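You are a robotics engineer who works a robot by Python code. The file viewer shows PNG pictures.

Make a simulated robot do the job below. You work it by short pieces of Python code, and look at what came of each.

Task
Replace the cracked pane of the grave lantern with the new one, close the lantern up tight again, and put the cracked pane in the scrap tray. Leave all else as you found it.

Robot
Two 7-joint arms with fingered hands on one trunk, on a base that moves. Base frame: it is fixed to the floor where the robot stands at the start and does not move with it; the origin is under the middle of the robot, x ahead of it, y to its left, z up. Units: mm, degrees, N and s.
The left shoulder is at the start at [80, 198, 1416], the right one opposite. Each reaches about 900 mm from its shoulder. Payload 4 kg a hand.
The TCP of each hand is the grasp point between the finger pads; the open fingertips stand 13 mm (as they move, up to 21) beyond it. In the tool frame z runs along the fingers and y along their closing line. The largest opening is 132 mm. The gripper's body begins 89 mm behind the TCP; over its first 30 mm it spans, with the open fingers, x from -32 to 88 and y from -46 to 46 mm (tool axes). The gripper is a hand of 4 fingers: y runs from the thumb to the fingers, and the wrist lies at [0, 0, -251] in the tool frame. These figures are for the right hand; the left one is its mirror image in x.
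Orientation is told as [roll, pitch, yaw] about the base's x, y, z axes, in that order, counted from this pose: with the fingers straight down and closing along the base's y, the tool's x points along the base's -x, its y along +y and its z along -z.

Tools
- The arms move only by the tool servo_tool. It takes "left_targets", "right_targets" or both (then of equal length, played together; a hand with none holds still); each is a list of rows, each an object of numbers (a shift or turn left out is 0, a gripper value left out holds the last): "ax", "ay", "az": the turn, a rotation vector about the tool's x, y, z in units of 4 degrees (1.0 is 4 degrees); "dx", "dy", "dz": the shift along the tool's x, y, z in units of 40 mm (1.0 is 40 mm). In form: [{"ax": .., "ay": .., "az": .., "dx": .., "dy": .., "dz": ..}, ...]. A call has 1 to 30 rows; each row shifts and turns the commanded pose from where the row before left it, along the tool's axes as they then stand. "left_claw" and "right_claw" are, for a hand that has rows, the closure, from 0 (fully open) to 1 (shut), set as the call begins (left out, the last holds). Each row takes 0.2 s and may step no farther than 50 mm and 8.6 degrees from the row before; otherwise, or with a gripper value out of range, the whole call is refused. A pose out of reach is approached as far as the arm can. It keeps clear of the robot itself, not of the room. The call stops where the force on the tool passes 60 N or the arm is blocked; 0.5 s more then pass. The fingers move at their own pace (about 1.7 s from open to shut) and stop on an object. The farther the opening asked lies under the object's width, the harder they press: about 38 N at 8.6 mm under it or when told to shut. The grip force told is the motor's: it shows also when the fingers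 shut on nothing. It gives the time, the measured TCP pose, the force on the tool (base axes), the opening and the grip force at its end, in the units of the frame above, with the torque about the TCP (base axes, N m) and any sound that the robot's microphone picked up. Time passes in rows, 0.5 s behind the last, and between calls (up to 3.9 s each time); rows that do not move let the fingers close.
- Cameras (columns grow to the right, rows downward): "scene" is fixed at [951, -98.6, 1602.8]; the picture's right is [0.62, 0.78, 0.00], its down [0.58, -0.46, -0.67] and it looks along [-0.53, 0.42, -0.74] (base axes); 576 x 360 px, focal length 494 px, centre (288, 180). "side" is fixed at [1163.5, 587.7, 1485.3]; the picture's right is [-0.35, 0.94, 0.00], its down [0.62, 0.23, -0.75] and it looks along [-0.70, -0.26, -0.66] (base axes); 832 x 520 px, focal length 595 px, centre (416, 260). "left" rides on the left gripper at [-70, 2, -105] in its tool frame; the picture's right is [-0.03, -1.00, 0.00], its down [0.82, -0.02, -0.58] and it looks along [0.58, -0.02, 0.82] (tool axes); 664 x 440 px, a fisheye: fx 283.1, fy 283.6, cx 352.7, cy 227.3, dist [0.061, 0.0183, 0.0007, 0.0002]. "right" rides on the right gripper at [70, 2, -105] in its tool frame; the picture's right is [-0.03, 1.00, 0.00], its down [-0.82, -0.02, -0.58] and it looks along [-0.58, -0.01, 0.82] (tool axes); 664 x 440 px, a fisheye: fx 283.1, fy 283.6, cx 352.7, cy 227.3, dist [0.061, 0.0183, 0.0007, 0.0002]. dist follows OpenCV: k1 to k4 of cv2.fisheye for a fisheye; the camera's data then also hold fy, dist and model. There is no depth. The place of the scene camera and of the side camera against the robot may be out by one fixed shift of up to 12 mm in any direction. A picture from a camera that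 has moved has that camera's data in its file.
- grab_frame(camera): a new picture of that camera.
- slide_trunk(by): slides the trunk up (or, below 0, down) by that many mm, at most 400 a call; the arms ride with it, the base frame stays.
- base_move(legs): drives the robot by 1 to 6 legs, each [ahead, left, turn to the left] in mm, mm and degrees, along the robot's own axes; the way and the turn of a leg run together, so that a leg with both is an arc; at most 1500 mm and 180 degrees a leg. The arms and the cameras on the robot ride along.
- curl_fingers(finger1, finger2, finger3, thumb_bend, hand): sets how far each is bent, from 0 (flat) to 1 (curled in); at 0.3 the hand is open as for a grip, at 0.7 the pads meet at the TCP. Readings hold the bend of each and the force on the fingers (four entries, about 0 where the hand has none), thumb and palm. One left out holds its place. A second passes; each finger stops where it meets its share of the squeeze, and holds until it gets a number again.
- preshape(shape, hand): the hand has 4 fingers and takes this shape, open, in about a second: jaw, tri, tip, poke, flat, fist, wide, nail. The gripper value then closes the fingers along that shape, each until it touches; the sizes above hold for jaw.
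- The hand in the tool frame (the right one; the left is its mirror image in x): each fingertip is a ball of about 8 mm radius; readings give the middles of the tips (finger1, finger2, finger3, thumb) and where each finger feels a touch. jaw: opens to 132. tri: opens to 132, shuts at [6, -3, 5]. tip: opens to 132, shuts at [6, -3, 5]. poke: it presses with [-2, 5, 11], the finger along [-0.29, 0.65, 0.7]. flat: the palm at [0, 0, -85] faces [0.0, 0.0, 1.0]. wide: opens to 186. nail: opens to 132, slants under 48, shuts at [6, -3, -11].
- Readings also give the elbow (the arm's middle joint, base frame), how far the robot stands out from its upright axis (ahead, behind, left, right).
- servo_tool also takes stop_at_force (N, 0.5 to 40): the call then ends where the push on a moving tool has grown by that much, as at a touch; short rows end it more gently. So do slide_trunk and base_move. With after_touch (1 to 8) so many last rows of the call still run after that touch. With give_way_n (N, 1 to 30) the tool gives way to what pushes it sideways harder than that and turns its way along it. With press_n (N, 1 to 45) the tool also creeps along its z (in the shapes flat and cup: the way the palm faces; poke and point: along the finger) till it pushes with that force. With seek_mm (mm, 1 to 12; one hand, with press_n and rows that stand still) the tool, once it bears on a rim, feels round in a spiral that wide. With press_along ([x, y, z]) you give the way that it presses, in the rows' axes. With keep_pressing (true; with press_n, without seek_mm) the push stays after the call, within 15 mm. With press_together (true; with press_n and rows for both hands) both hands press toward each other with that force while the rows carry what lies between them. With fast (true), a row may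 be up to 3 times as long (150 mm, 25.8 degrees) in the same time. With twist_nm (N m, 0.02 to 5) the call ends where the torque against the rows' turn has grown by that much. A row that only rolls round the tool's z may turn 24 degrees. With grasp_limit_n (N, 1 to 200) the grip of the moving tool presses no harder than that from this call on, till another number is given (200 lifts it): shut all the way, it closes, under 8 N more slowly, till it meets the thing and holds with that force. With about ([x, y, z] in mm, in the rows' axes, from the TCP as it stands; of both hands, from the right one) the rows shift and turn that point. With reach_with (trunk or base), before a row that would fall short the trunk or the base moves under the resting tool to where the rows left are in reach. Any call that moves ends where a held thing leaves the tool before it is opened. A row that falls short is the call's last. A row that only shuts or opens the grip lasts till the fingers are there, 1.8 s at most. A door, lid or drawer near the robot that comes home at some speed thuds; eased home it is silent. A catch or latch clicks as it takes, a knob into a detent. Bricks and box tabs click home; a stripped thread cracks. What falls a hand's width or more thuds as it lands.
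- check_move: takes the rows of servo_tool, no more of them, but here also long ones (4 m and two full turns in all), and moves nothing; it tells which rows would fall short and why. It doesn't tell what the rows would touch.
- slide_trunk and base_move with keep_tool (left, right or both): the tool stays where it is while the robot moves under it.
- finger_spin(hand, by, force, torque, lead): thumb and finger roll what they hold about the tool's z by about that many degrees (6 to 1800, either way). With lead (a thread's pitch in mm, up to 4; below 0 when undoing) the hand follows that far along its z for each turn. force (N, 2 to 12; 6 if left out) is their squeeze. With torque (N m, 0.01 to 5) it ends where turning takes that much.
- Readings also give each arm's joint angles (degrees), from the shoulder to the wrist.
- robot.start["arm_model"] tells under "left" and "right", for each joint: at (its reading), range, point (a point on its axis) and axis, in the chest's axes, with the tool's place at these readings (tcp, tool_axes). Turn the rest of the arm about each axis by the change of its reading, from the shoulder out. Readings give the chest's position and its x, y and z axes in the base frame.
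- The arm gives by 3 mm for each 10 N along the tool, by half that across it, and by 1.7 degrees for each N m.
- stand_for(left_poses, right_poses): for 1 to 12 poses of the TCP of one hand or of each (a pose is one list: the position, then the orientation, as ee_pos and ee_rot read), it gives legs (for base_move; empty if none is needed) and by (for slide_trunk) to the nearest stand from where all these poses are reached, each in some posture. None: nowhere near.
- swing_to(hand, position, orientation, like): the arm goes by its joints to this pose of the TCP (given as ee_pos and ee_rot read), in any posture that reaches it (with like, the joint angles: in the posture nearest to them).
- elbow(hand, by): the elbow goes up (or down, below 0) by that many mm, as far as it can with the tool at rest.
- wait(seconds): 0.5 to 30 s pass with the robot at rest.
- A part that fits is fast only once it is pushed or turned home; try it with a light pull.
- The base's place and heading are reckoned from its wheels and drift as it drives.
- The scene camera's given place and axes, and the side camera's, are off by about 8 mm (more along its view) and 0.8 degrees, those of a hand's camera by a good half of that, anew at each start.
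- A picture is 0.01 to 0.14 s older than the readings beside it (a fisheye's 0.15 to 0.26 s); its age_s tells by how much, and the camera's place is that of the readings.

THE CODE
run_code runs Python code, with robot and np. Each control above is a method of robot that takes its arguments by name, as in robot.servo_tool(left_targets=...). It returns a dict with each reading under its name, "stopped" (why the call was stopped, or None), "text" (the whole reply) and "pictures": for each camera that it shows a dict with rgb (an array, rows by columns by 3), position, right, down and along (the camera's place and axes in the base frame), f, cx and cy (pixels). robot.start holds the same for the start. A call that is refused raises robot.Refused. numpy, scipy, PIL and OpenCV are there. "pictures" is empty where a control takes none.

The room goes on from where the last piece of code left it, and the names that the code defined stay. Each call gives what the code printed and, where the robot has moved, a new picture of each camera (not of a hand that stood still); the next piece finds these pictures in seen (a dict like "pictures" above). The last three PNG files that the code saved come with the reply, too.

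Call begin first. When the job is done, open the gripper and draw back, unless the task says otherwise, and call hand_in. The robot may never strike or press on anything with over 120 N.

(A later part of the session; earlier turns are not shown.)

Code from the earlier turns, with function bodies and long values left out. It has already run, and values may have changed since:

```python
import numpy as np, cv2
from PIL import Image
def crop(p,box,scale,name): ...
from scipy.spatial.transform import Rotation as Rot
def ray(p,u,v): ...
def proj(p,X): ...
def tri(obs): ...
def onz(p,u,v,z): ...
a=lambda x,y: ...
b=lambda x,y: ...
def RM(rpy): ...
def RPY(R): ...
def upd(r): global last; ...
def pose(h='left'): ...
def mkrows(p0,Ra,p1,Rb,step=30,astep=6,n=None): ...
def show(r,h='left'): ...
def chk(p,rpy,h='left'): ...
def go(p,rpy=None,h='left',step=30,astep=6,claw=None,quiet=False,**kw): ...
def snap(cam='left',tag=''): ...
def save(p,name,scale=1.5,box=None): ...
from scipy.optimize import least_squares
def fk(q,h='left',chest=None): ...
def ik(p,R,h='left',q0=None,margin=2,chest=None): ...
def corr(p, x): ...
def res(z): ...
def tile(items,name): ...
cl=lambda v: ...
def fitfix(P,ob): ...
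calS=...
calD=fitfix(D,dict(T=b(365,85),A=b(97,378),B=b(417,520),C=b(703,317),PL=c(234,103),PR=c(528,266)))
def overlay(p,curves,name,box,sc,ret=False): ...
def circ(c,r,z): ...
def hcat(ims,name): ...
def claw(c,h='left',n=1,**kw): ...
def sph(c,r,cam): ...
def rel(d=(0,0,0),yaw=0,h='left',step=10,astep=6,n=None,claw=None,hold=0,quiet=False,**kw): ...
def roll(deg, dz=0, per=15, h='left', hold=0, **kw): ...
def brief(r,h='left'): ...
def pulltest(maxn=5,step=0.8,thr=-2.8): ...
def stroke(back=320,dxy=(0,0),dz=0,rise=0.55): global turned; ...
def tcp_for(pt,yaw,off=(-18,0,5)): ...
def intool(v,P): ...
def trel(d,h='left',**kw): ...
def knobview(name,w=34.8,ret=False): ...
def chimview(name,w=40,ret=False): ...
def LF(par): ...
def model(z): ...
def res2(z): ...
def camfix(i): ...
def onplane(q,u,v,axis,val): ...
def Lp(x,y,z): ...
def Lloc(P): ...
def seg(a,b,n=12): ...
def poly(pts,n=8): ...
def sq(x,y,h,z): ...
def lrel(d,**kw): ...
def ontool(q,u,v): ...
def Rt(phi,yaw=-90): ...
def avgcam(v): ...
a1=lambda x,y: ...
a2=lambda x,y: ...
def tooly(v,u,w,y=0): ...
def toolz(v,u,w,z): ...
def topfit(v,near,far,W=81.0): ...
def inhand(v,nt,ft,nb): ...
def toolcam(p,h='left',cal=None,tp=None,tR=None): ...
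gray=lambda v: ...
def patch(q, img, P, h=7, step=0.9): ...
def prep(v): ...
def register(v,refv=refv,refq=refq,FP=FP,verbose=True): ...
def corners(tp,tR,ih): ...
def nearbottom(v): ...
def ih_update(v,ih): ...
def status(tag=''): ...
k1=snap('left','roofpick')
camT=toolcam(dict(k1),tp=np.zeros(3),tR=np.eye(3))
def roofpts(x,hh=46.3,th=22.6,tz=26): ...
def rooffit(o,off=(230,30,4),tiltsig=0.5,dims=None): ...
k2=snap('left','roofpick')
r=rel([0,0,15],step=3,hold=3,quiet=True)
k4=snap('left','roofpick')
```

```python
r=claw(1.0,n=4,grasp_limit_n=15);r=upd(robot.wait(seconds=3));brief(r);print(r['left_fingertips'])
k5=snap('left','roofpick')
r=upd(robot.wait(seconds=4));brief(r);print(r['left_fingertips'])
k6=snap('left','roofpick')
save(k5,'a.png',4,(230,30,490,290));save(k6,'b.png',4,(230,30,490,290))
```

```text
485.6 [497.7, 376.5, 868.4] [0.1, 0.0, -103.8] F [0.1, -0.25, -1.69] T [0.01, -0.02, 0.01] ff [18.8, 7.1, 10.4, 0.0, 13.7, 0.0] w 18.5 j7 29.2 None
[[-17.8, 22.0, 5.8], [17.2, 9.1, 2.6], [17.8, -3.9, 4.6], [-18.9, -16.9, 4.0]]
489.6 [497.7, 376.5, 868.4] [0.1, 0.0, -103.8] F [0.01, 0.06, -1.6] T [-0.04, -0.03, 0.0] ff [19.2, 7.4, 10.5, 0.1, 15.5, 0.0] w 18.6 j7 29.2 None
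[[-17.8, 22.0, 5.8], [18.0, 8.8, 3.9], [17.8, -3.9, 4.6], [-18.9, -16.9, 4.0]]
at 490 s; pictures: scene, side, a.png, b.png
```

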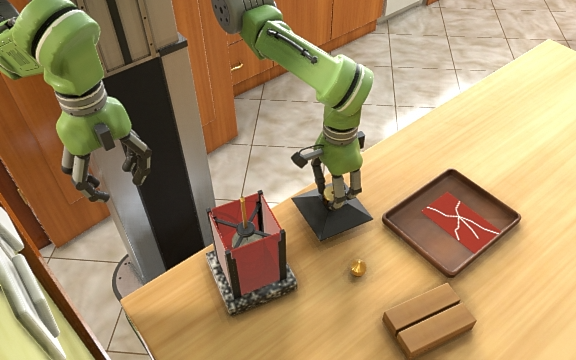

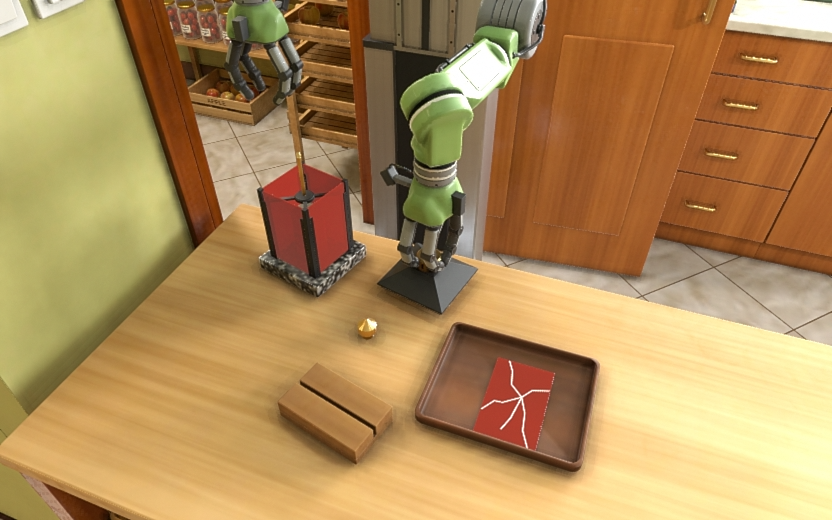

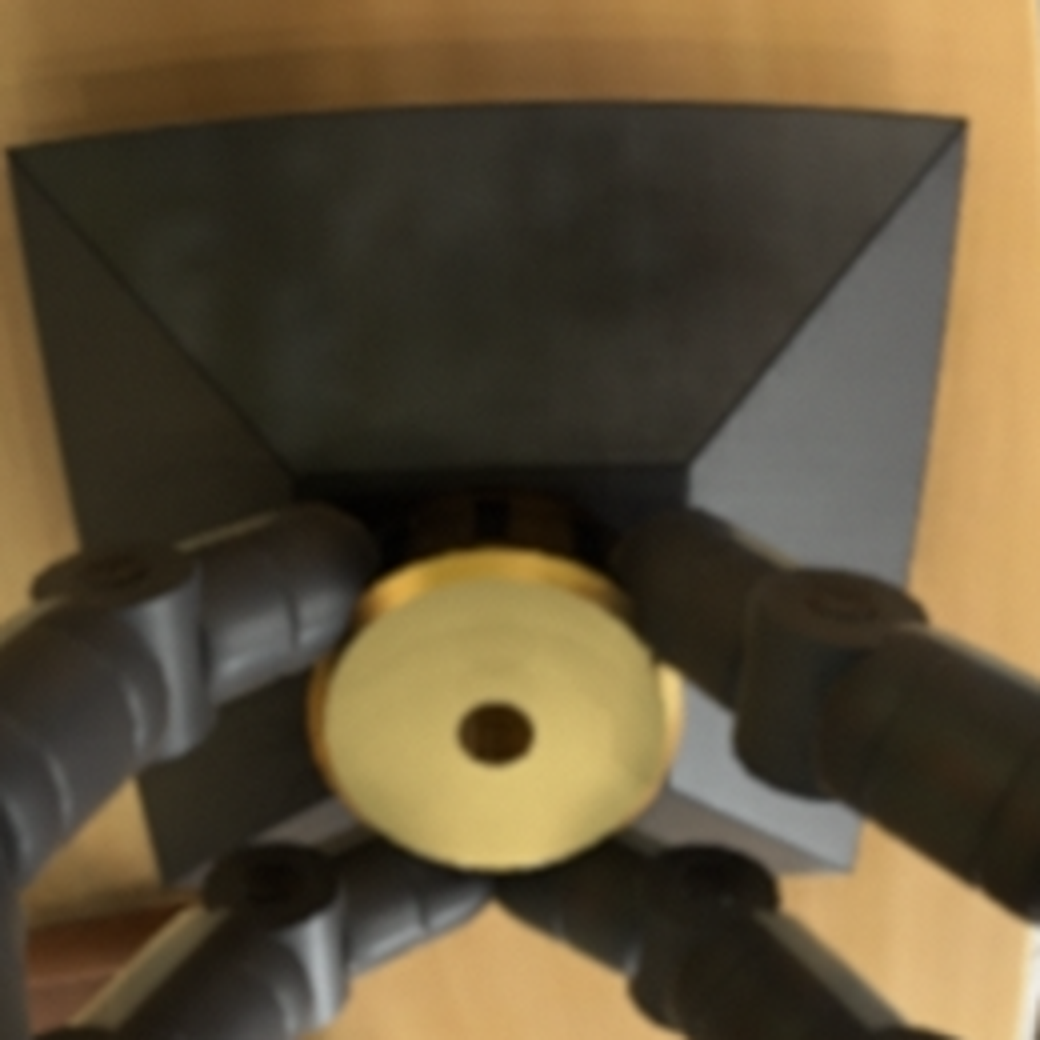

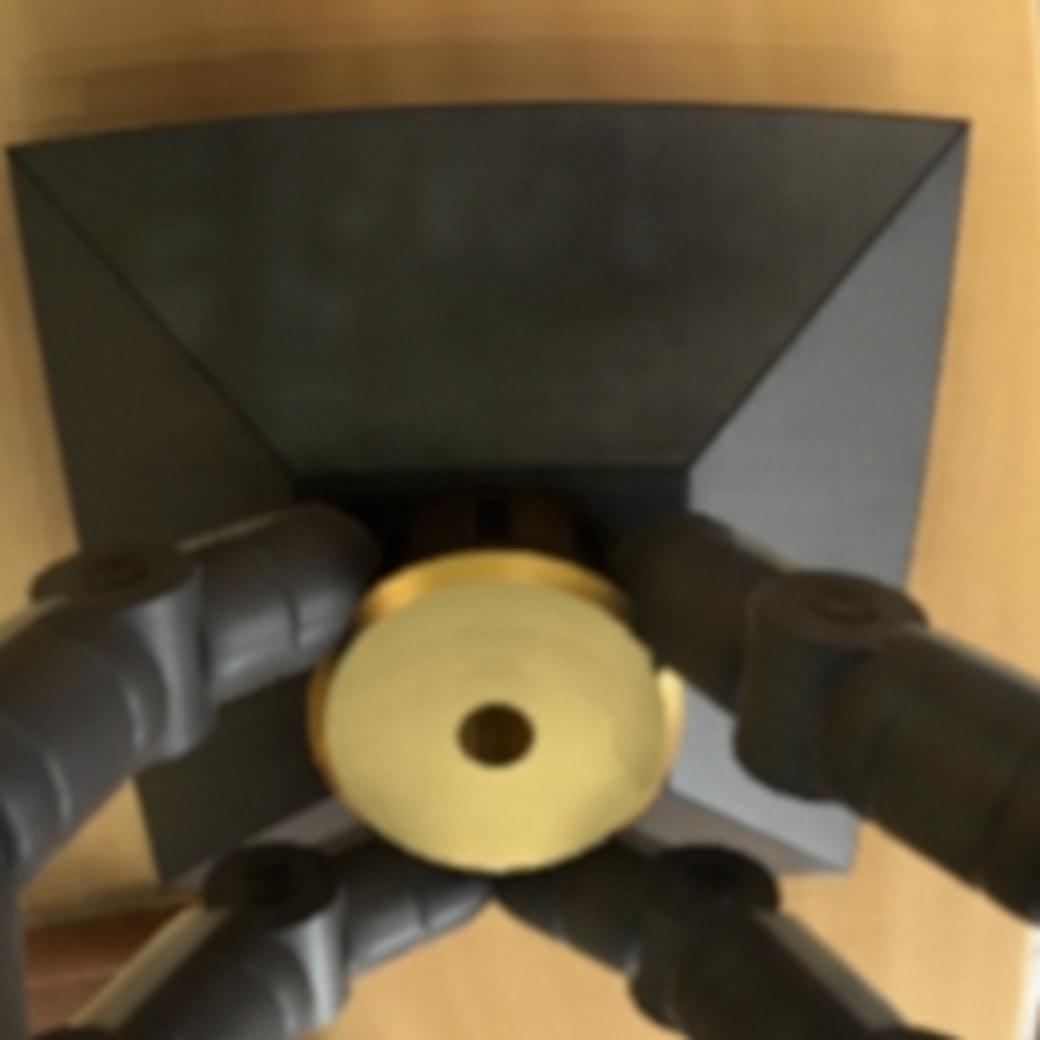

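```python
import inspect
xr=rooffit(dict(A=(7,149),D=(969,121),B=(160,885),C=(852,872),H=(496,735),a=(295,478),d=(690,467)),tiltsig=3,dims=(46,22.1,25.7))
print(xr)
print(pose())
```

```text
roof [-4.72  2.53 40.3   0.44 -0.7  -2.44 46.3  22.6  26.  ] rms 0.84
[-4.72  2.53 40.3   0.44 -0.7  -2.44 46.3  22.6  26.  ]
(array([497.7, 376.5, 868.4]), array([[ 0.24,  0.97,  0.  ],
       [ 0.97, -0.24, -0.  ],
       [ 0.  ,  0.  , -1.  ]]))
at 490 s; pictures: none, as the robot has not moved
```

```python
yawT=-105.9
Rt=RM([0,0,yawT]);off=Rt@xr[:3];print(off)
tgt=np.array([508.5,166.4,967.4])-off;print(tgt)
r=upd(robot.wait(seconds=0.5));print(r['text'])
for p in [(500,375,960),(600,346,1040),(600,346,1095),(570,217,1095),(tgt[0],tgt[1],1095)]:
    print(p);chk(p,[0,0,yawT])
```

```text
[  1.14  -5.23 -40.3 ]
[ 507.36  171.63 1007.7 ]
clock: 490.1
left_ee_pos: [497.7, 376.5, 868.4]
left_ee_rot: [0.1, 0.0, -103.8]
left_force: [0.0, 0.6, -2.5]
left_mean force: [0.27, -0.05, -1.68]
left_wrist_torque: [0.05, 0.01, -0.02]
left_gripper_width: 18.6
left_grip_force: 14.7
left_shape: tip
left_bend: [0.62, 0.7, 0.72, 0.63]
left_finger forces: [19.2, 7.4, 10.7, 0.0, 15.4, 0.0]
left_fingertips: [[-17.8, 22.0, 5.8], [18.0, 8.8, 3.9], [17.8, -3.9, 4.6], [-18.9, -16.9, 4.0]]
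left_touch: [[-17.6, 18.6, 5.2], [13.8, 6.3, 4.3], [13.9, -1.2, 3.8], [-16.9, -13.6, 3.8]]
left_joint angles: [-4.0, -38.4, 62.4, 71.5, 39.3, -117.1, 29.2]
left_elbow: [189.0, 397.4, 1128.1]
right_ee_pos: [360.7, 27.4, 1026.4]
right_ee_rot: [0.1, -0.1, -0.1]
right_force: [0.6, 0.3, -0.1]
right_mean force: [0.25, 0.48, 0.2]
right_wrist_torque: [-0.03, 0.0, 0.01]
right_gripper_width: 38.1
right_grip_force: 0.0
right_shape: jaw
right_bend: [0.58, 0.58, 0.58, 0.58]
right_finger forces: [0.0, 0.0, 0.0, 0.1, 0.0, 0.0]
right_fingertips: [[17.3, 26.6, 5.2], [-18.0, 26.9, 5.5], [-18.4, -27.4, 5.2], [18.2, -27.4, 4.8]]
right_joint angles: [-8.7, -67.3, 68.0, 117.8, 104.9, 164.9, 23.9]
right_elbow: [80.2, -14.1, 1166.8]
trunk travel left (down, up): [-814.0, 26.0]
robot x, y, heading: [114.9, 198.9, 0.3]
stands out: [445.0, 275.0, 275.0, 280.0]
chest position: [112.8, 199.6, 1396.1]
chest axes: [[1.0, 0.0046, -0.0006], [-0.0046, 1.0, 0.0], [0.0006, 0.0, 1.0]]
(500, 375, 960)
(600, 346, 1040)
(600, 346, 1095)
(570, 217, 1095)
(np.float64(507.36049260995406), np.float64(171.62811886811718), 1095)
at 490 s; pictures: scene, side
```

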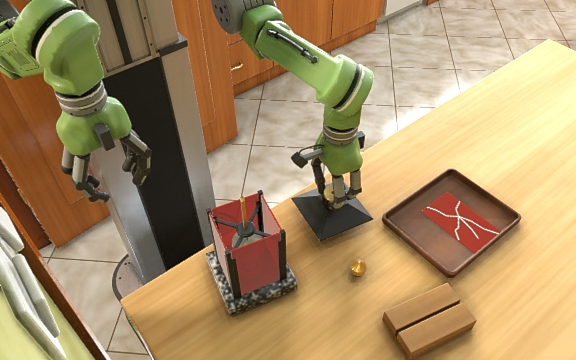

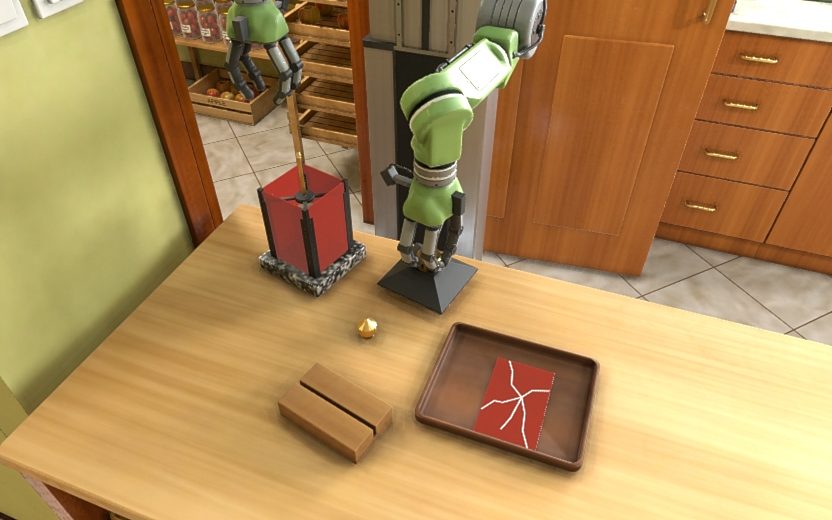

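```python
for p in [(500,375,960),(560,350,1040),(600,346,1095),(570,217,1095),(tgt[0],tgt[1],1095)]:
    print(p,chk(p,[0,0,yawT]))
r=go((505,375,950),[0,0,-104.5],step=12,quiet=True);brief(r)
```

```text
(500, 375, 960) every row is in reach
left fingertips at the last pose, as now bent (base frame): [[515.0, 351.0, 956.0], [512.0, 389.0, 957.0], [500.0, 393.0, 957.0], [477.0, 361.0, 957.0]]
(560, 350, 1040) every row is in reach
left fingertips at the last pose, as now bent (base frame): [[574.0, 326.0, 1036.0], [572.0, 364.0, 1037.0], [559.0, 368.0, 1037.0], [537.0, 336.0, 1037.0]]
(600, 346, 1095) every row is in reach
left fingertips at the last pose, as now bent (base frame): [[614.0, 322.0, 1091.0], [612.0, 360.0, 1092.0], [599.0, 364.0, 1092.0], [576.0, 332.0, 1092.0]]
(570, 217, 1095) every row is in reach
left fingertips at the last pose, as now bent (base frame): [[584.0, 193.0, 1091.0], [581.0, 231.0, 1092.0], [569.0, 235.0, 1092.0], [546.0, 203.0, 1092.0]]
(np.float64(507.36049260995406), np.float64(171.62811886811718), 1095) left hand would fall short: row 7 (row 7: joint 3, 6 at its end (1 is at the shoulder); short by 5.0 mm and 0.0 degrees; no clear posture reaches the last pose from here; it does with the base 0.0 mm ahead and 100.0 to the left; it does with the tool turned by [7.0, -13.0, 0.0] degrees about the base axes; with reach_with the robot looks for a place from which the rows are in reach)
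left fingertips at the last pose, as now bent (base frame): [[521.0, 148.0, 1091.0], [518.0, 186.0, 1092.0], [506.0, 190.0, 1092.0], [483.0, 158.0, 1092.0]]
491.9 [504.0, 373.4, 950.8] [0.3, 0.0, -104.8] F [0.0, 0.6, -2.1] T [-0.03, -0.01, 0.03] ff [19.4, 7.5, 10.8, 0.0, 15.5, 0.0] w 18.6 j7 37.3 None
at 492 s; pictures: scene, left, side
```

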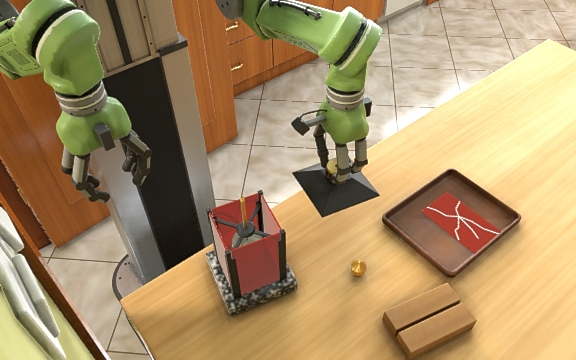

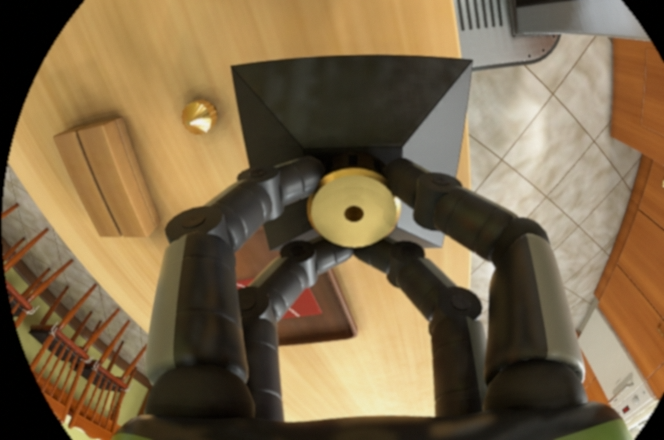

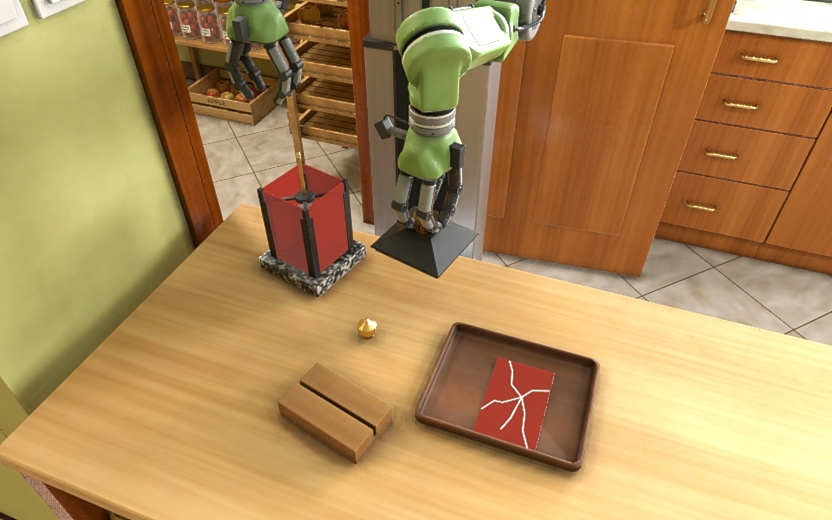

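```python
r=upd(robot.slide_trunk(by=18));print(r['trunk travel left (down, up)'])
r=go((580,350,1050),[0,0,yawT],step=15,quiet=True);brief(r)
r=go((590,320,1092),[0,0,yawT],step=15,quiet=True);brief(r)
print(r['trunk travel left (down, up)'])
print(chk((tgt[0],tgt[1],1092),[0,0,yawT]))
```

```text
[-833.0, 7.0]
495.3 [579.5, 350.0, 1048.3] [-0.1, 0.1, -105.6] F [0.1, -0.1, -2.5] T [0.01, 0.02, -0.01] ff [19.4, 7.4, 10.8, 0.0, 15.6, 0.0] w 18.6 j7 48.5 None
496.5 [588.8, 318.6, 1090.3] [0.1, 0.1, -106.2] F [-0.1, -0.2, -1.7] T [0.02, -0.01, 0.05] ff [19.2, 7.4, 10.7, 0.0, 15.6, 0.1] w 18.6 j7 61.2 None
[-833.0, 7.0]
every row is in reach
left fingertips at the last pose, as now bent (base frame): [[525.0, 148.0, 1089.0], [522.0, 186.0, 1090.0], [510.0, 190.0, 1090.0], [487.0, 158.0, 1090.0]]
at 496 s; pictures: scene, right, left, side
```

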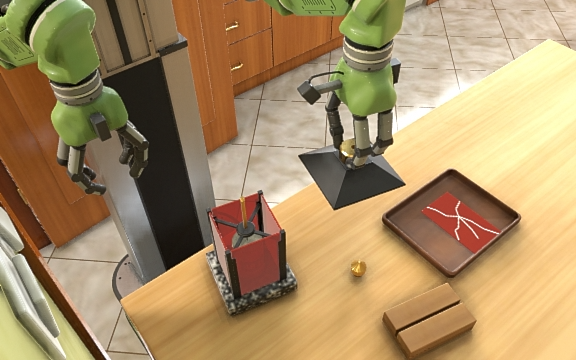

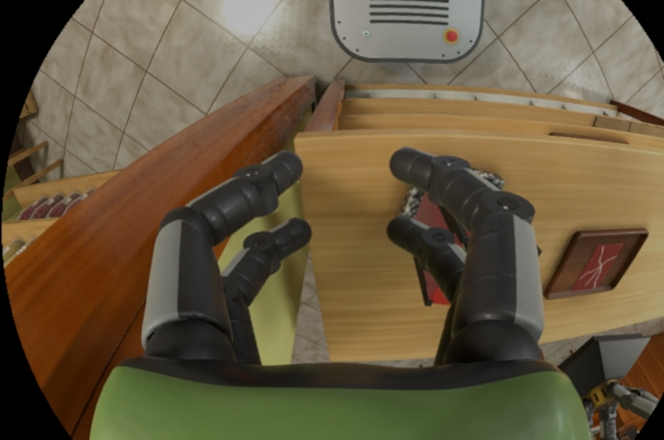

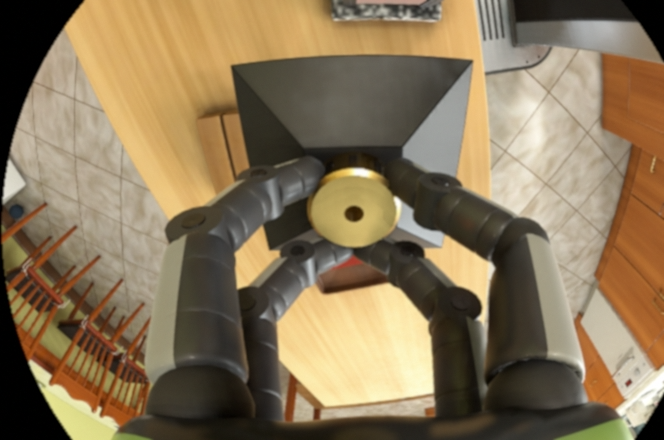

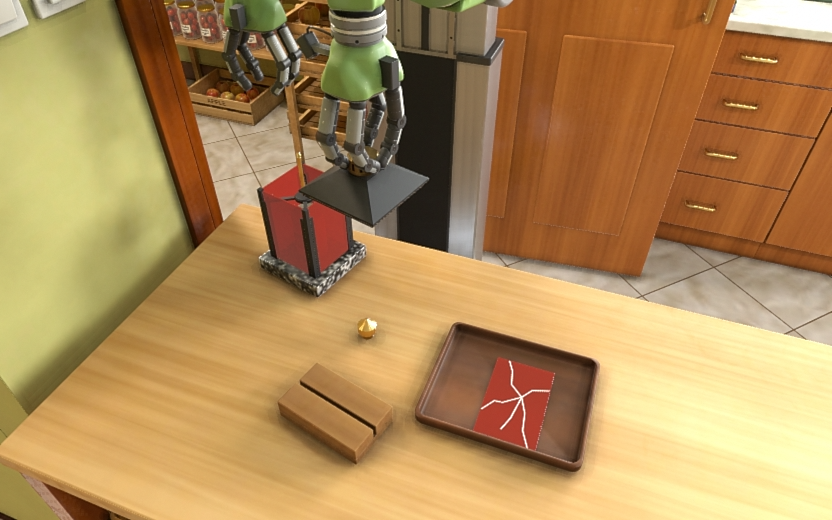

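```python
r=go((570,225,1093),[0,0,yawT],step=10,quiet=True,stop_at_force=4);brief(r)
r=go((tgt[0],tgt[1],1092),[0,0,yawT],step=8,quiet=True,stop_at_force=4);brief(r)
k7=snap('left','k7');save(k7,'k7.png',4,(230,30,490,290))
s7=snap('side');d7=snap('scene')
tile([(s7,(230,50,400,300),4),(d7,(170,90,320,320),4)],'t.png')
```

```text
500.8 [570.5, 224.2, 1094.3] [0.1, 0.1, -106.2] F [-0.3, -0.2, -1.7] T [0.01, 0.01, 0.02] ff [19.3, 7.5, 10.9, 0.1, 15.6, 0.1] w 18.6 j7 72.4 None
504.5 [507.4, 171.2, 1094.0] [-0.2, -0.2, -105.7] F [0.4, 1.1, -1.4] T [-0.02, 0.01, 0.0] ff [19.4, 7.5, 11.0, 0.0, 15.6, 0.1] w 18.6 j7 89.5 None
at 505 s; pictures: scene, left, side, k7.png, t.png
```

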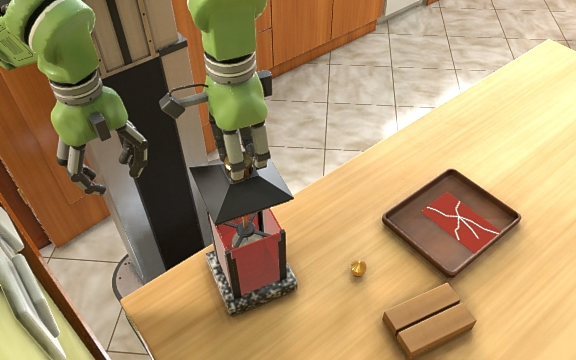

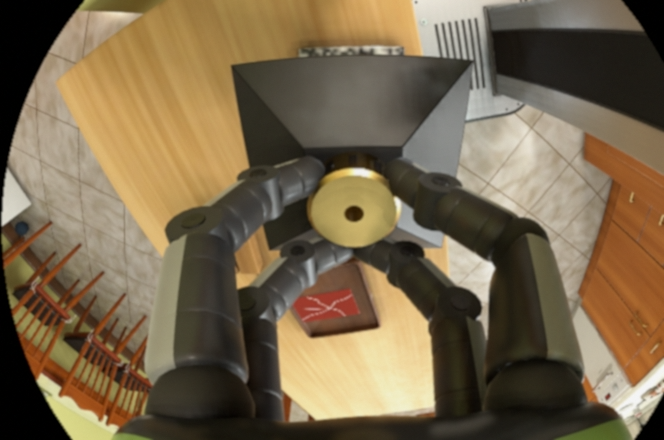

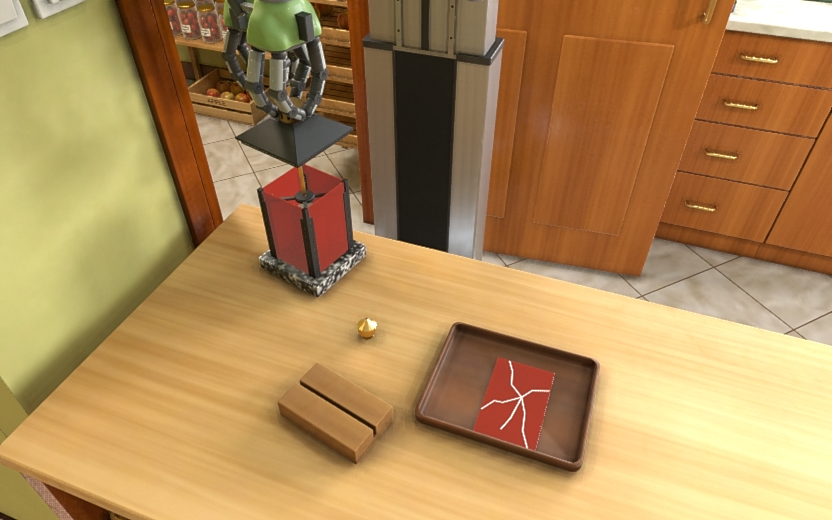

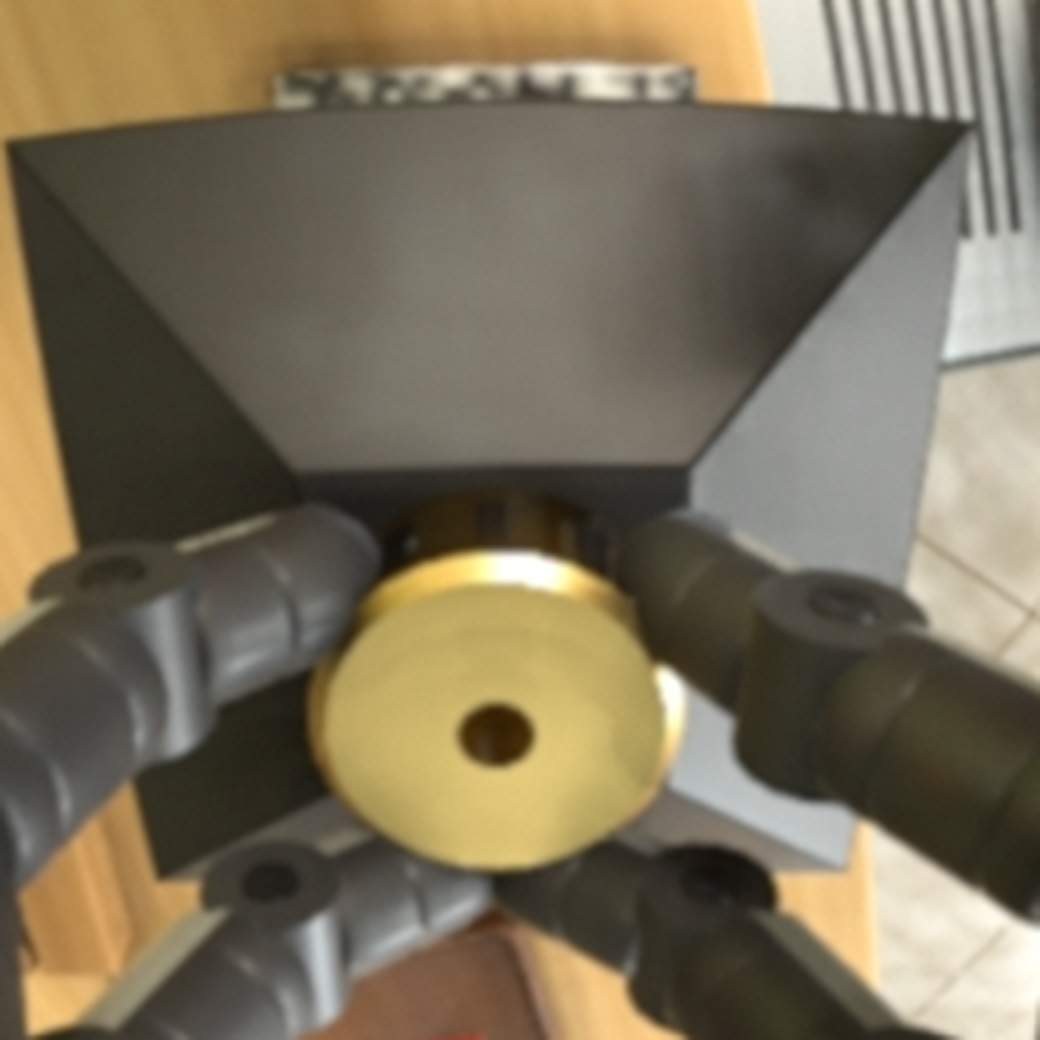

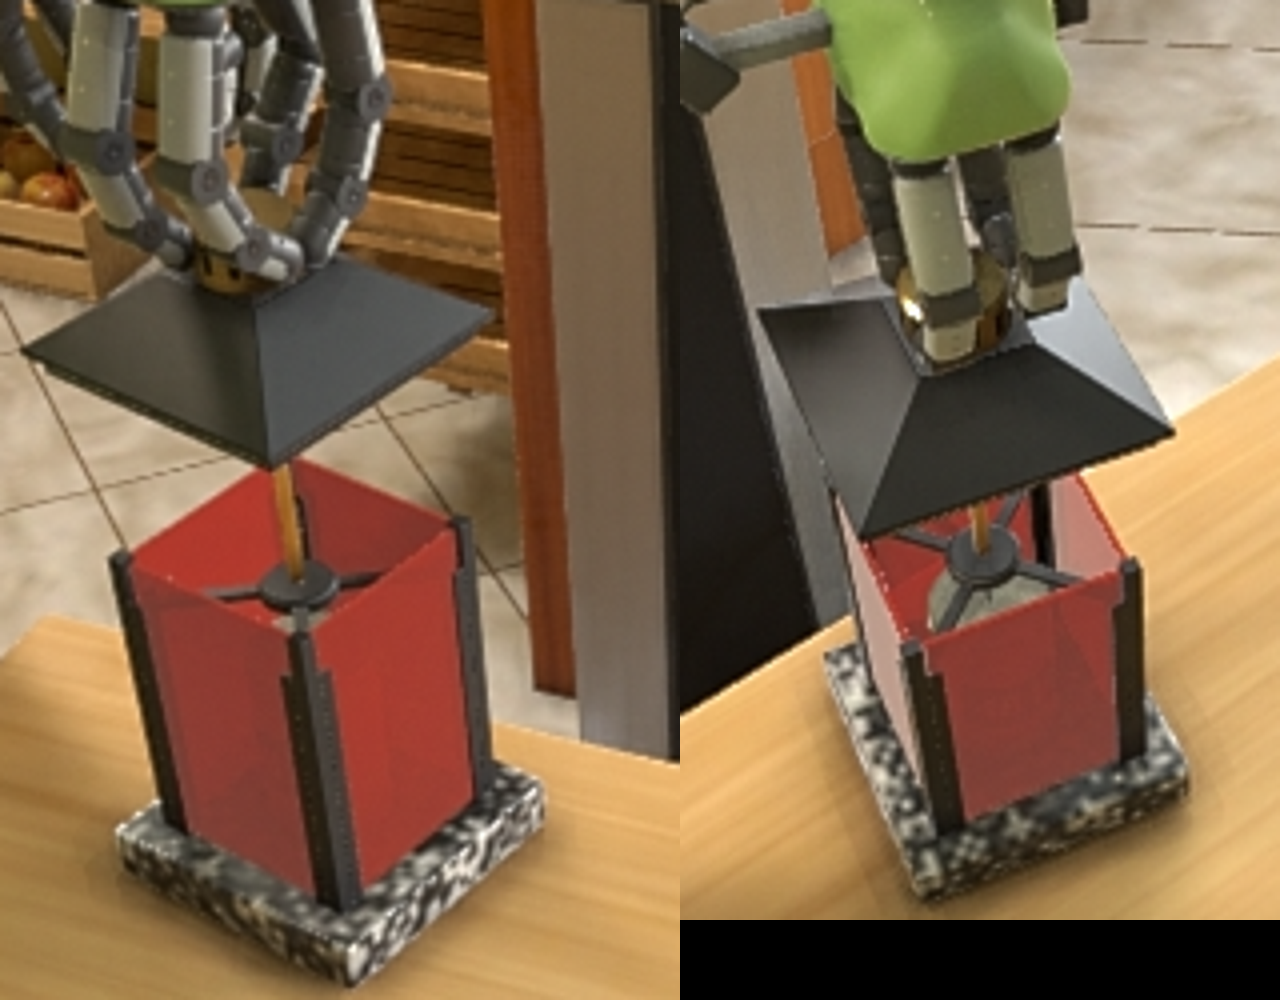

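```python
def roofworld(xr,tp=None,tR=None):
    if tp is None: tp,tR=pose()
    return {k:tp+tR@v for k,v in roofpts(xr).items()}
def roofcurves(W): return [np.array([W[k] for k in 'ADCBA']),np.array([W[k] for k in 'adcba'])]
def lantcurves(): return [np.array([Lp(45.7*a,45.7*b,962) for a,b in [(1,1),(1,-1),(-1,-1),(-1,1),(1,1)]]),np.array([Lp(0,0,960),Lp(0,0,1022)])]
def chkfix(xr,name='t.png'):
    s=snap('side');d=snap('scene');W=roofworld(xr)
    a=overlay(corr(s,calS),roofcurves(W)+lantcurves(),None,(225,90,375,250),5,True)
    b=overlay(corr(d,calD),roofcurves(W)+lantcurves(),None,(180,130,310,290),5,True)
    Image.fromarray(np.hstack([a,b])).save(name);return s,d
s7,d7=chkfix(xr)
```

```text
at 505 s; pictures: t.png
```

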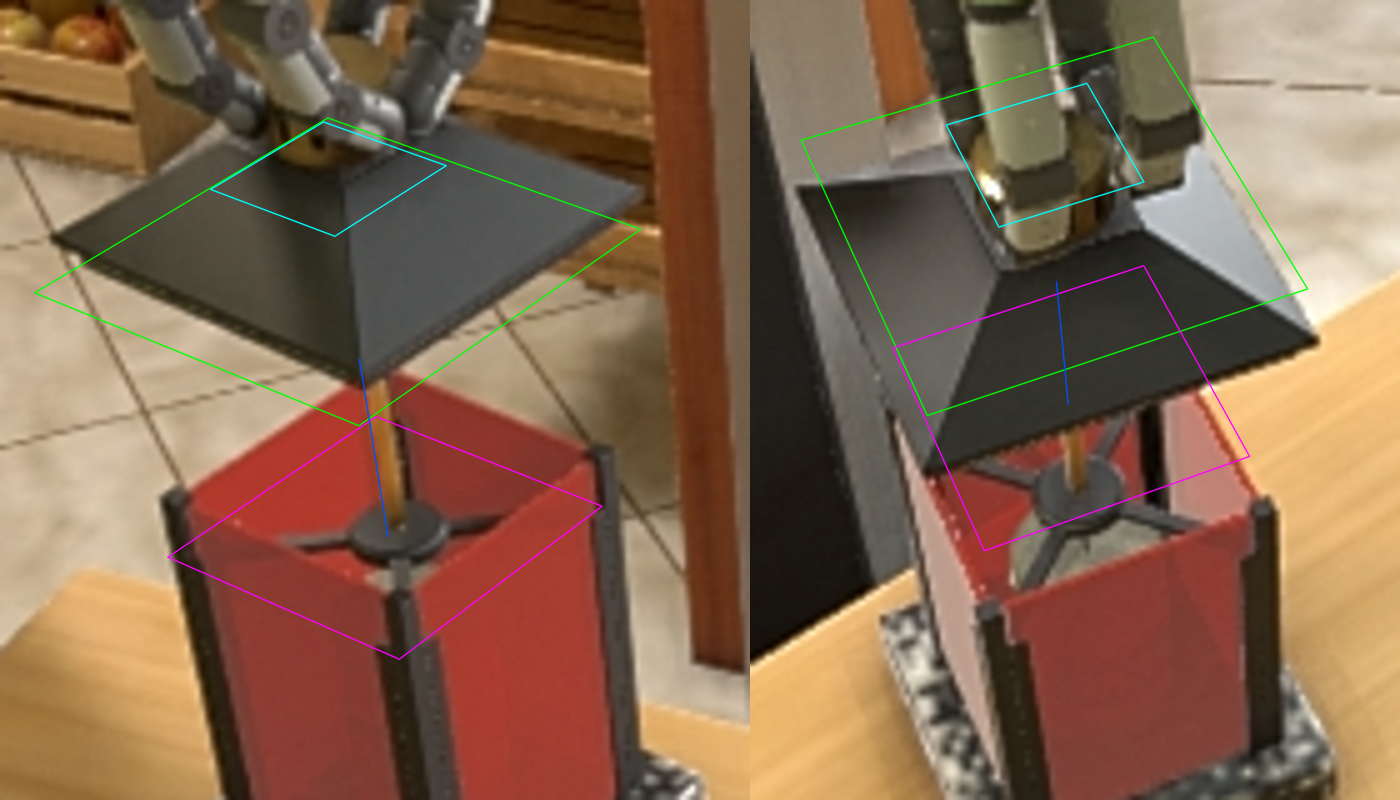

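```python
def chkfix(xr,name='t.png'):
    s=snap('side');d=snap('scene');W=roofworld(xr)
    a=overlay(corr(s,calD),roofcurves(W)+lantcurves(),None,(225,90,375,250),5,True)
    b=overlay(corr(d,calS),roofcurves(W)+lantcurves(),None,(180,130,310,290),5,True)
    Image.fromarray(np.hstack([a,b])).save(name);return s,d
s7,d7=chkfix(xr)
```

```text
at 505 s; pictures: t.png
```

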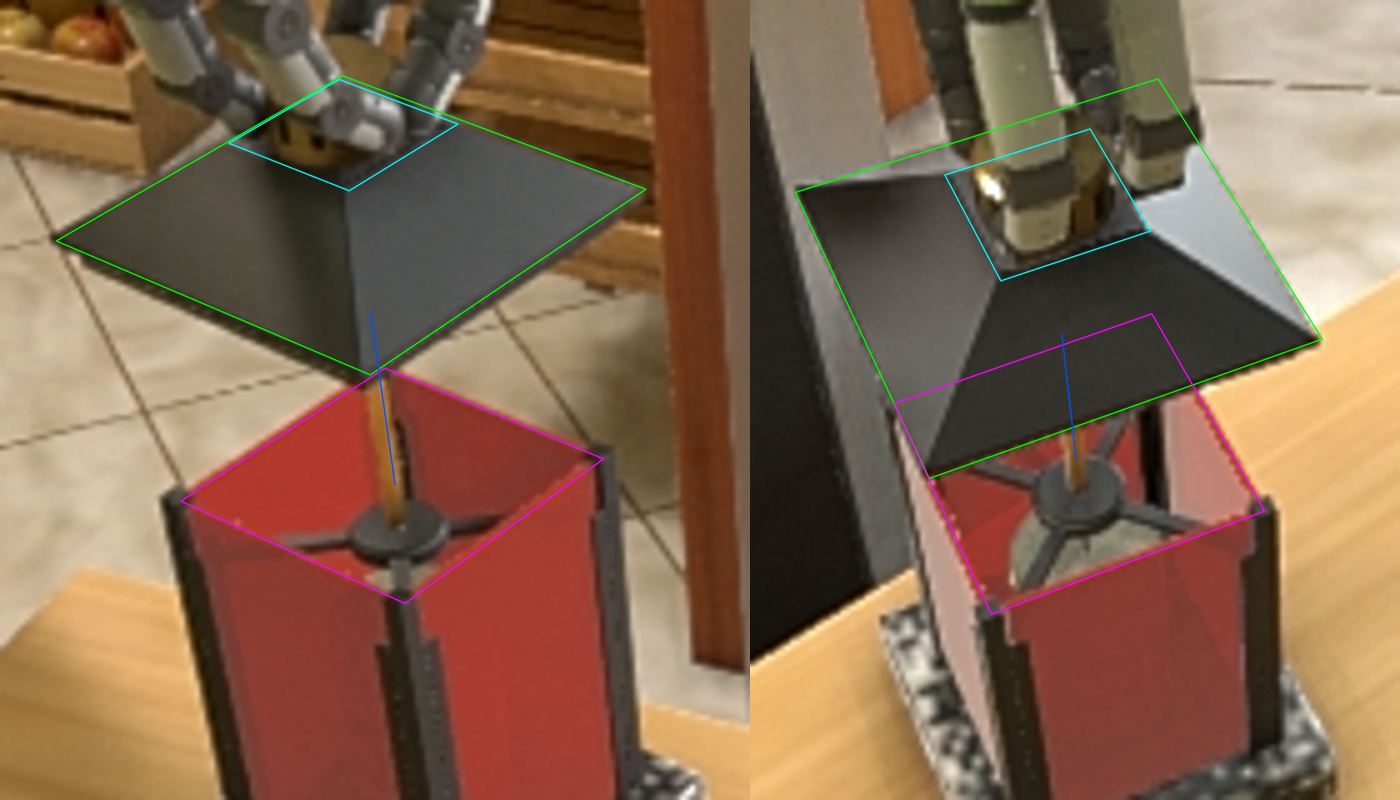

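```python
r=go((tgt[0],tgt[1],1056),[0,0,yawT],step=4,quiet=True,stop_at_force=2.5);brief(r)
k8=snap('left','k8');save(k8,'k8.png',4,(230,30,490,290))
s8,d8=chkfix(xr)
W=roofworld(xr);print(Lloc(W['H']),[Lloc(W[k]) for k in 'ABCD'])
```

```text
506.9 [506.7, 171.0, 1056.0] [0.4, 0.1, -105.7] F [-0.5, -0.5, -2.1] T [0.03, -0.03, -0.02] ff [19.5, 7.3, 11.1, 0.1, 15.8, 0.0] w 18.6 j7 83.7 None
[  -0.14   -0.17 1062.01] [array([  59.61,  -59.68, 1016.29]), array([  58.85,   59.11, 1015.03]), array([ -59.95,   58.35, 1015.13]), array([ -59.19,  -60.44, 1016.39])]
at 507 s; pictures: scene, left, side, k8.png, t.png
```

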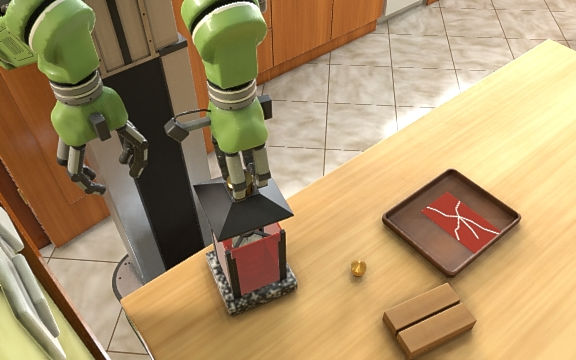

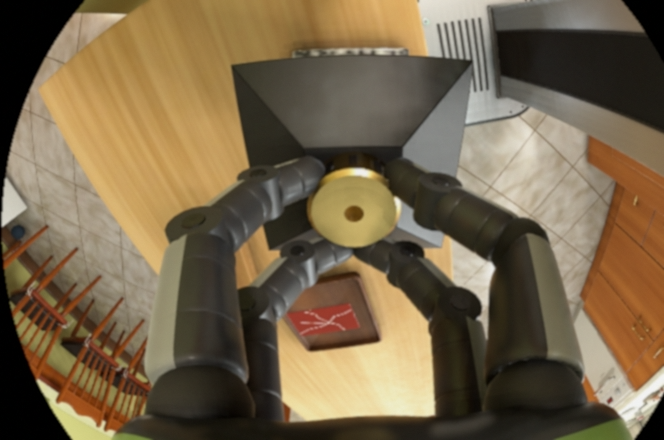

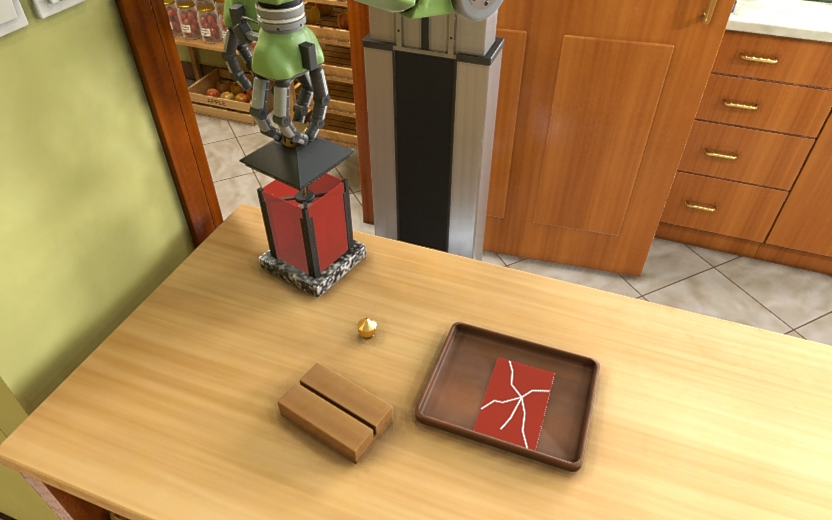

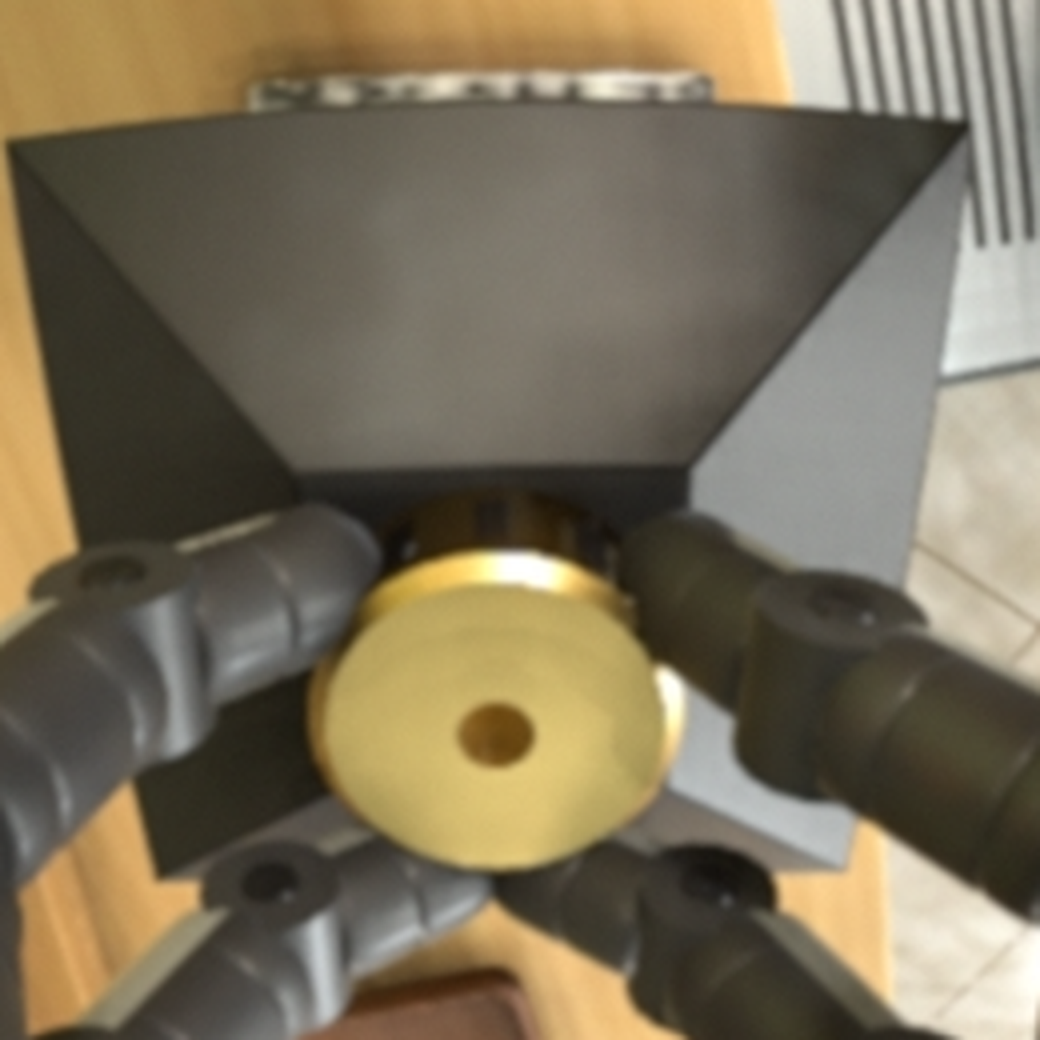

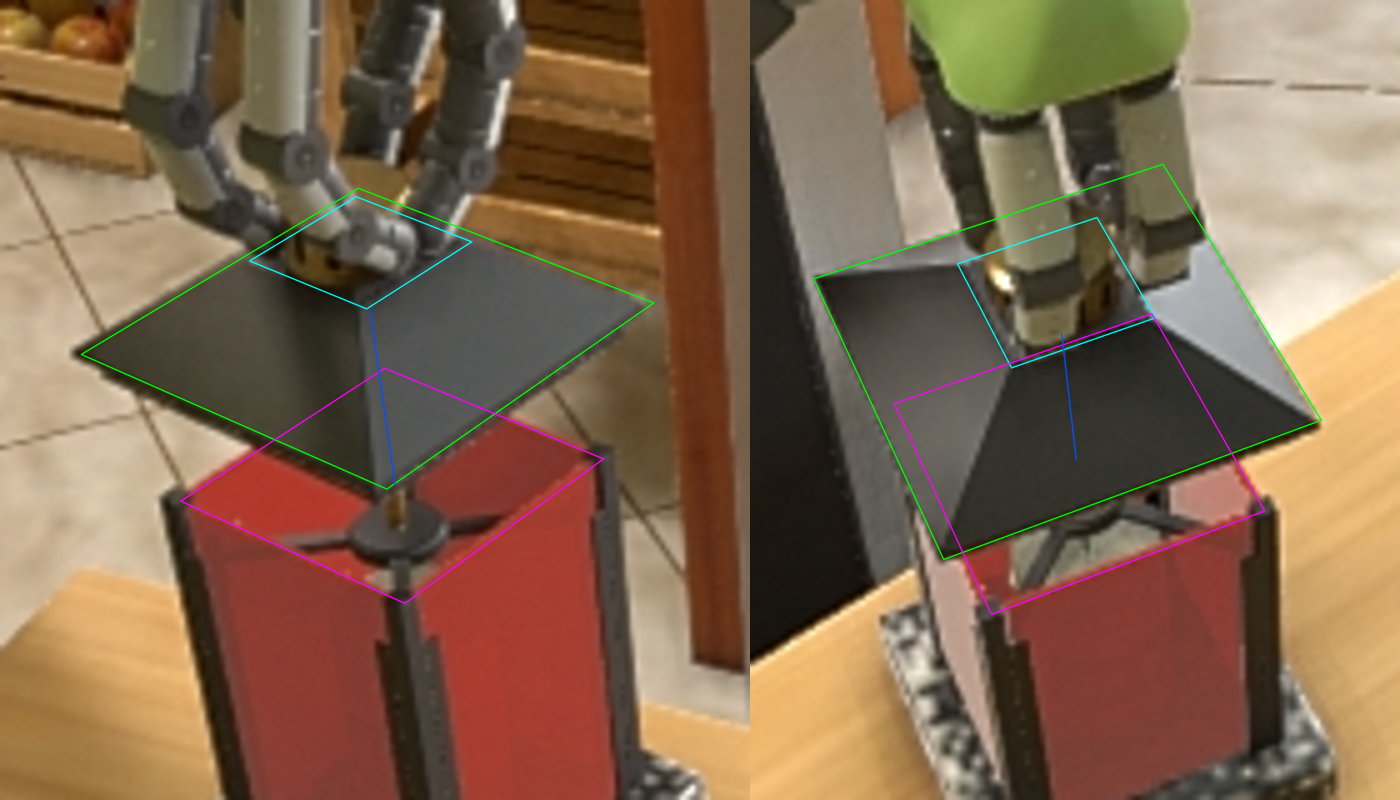

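```python
r=rel((0.2,0.5,-34),step=2,quiet=True,stop_at_force=2.5);brief(r)
k9=snap('left','k9');save(k9,'k9.png',4,(230,30,490,290))
s9,d9=chkfix(xr)
W=roofworld(xr);print(Lloc(W['H']),[Lloc(W[k]) for k in 'ABCD'])
```

```text
510.8 [506.9, 171.7, 1020.8] [0.4, 0.1, -105.7] F [0.0, -0.5, -2.0] T [0.0, 0.0, -0.01] ff [19.4, 7.5, 11.2, 0.1, 16.0, 0.1] w 18.6 j7 76.6 None
[  -0.11    0.56 1026.81] [array([ 59.64, -58.95, 981.09]), array([ 58.88,  59.84, 979.83]), array([-59.92,  59.08, 979.93]), array([-59.16, -59.71, 981.19])]
at 511 s; pictures: scene, left, side, k9.png, t.png
```

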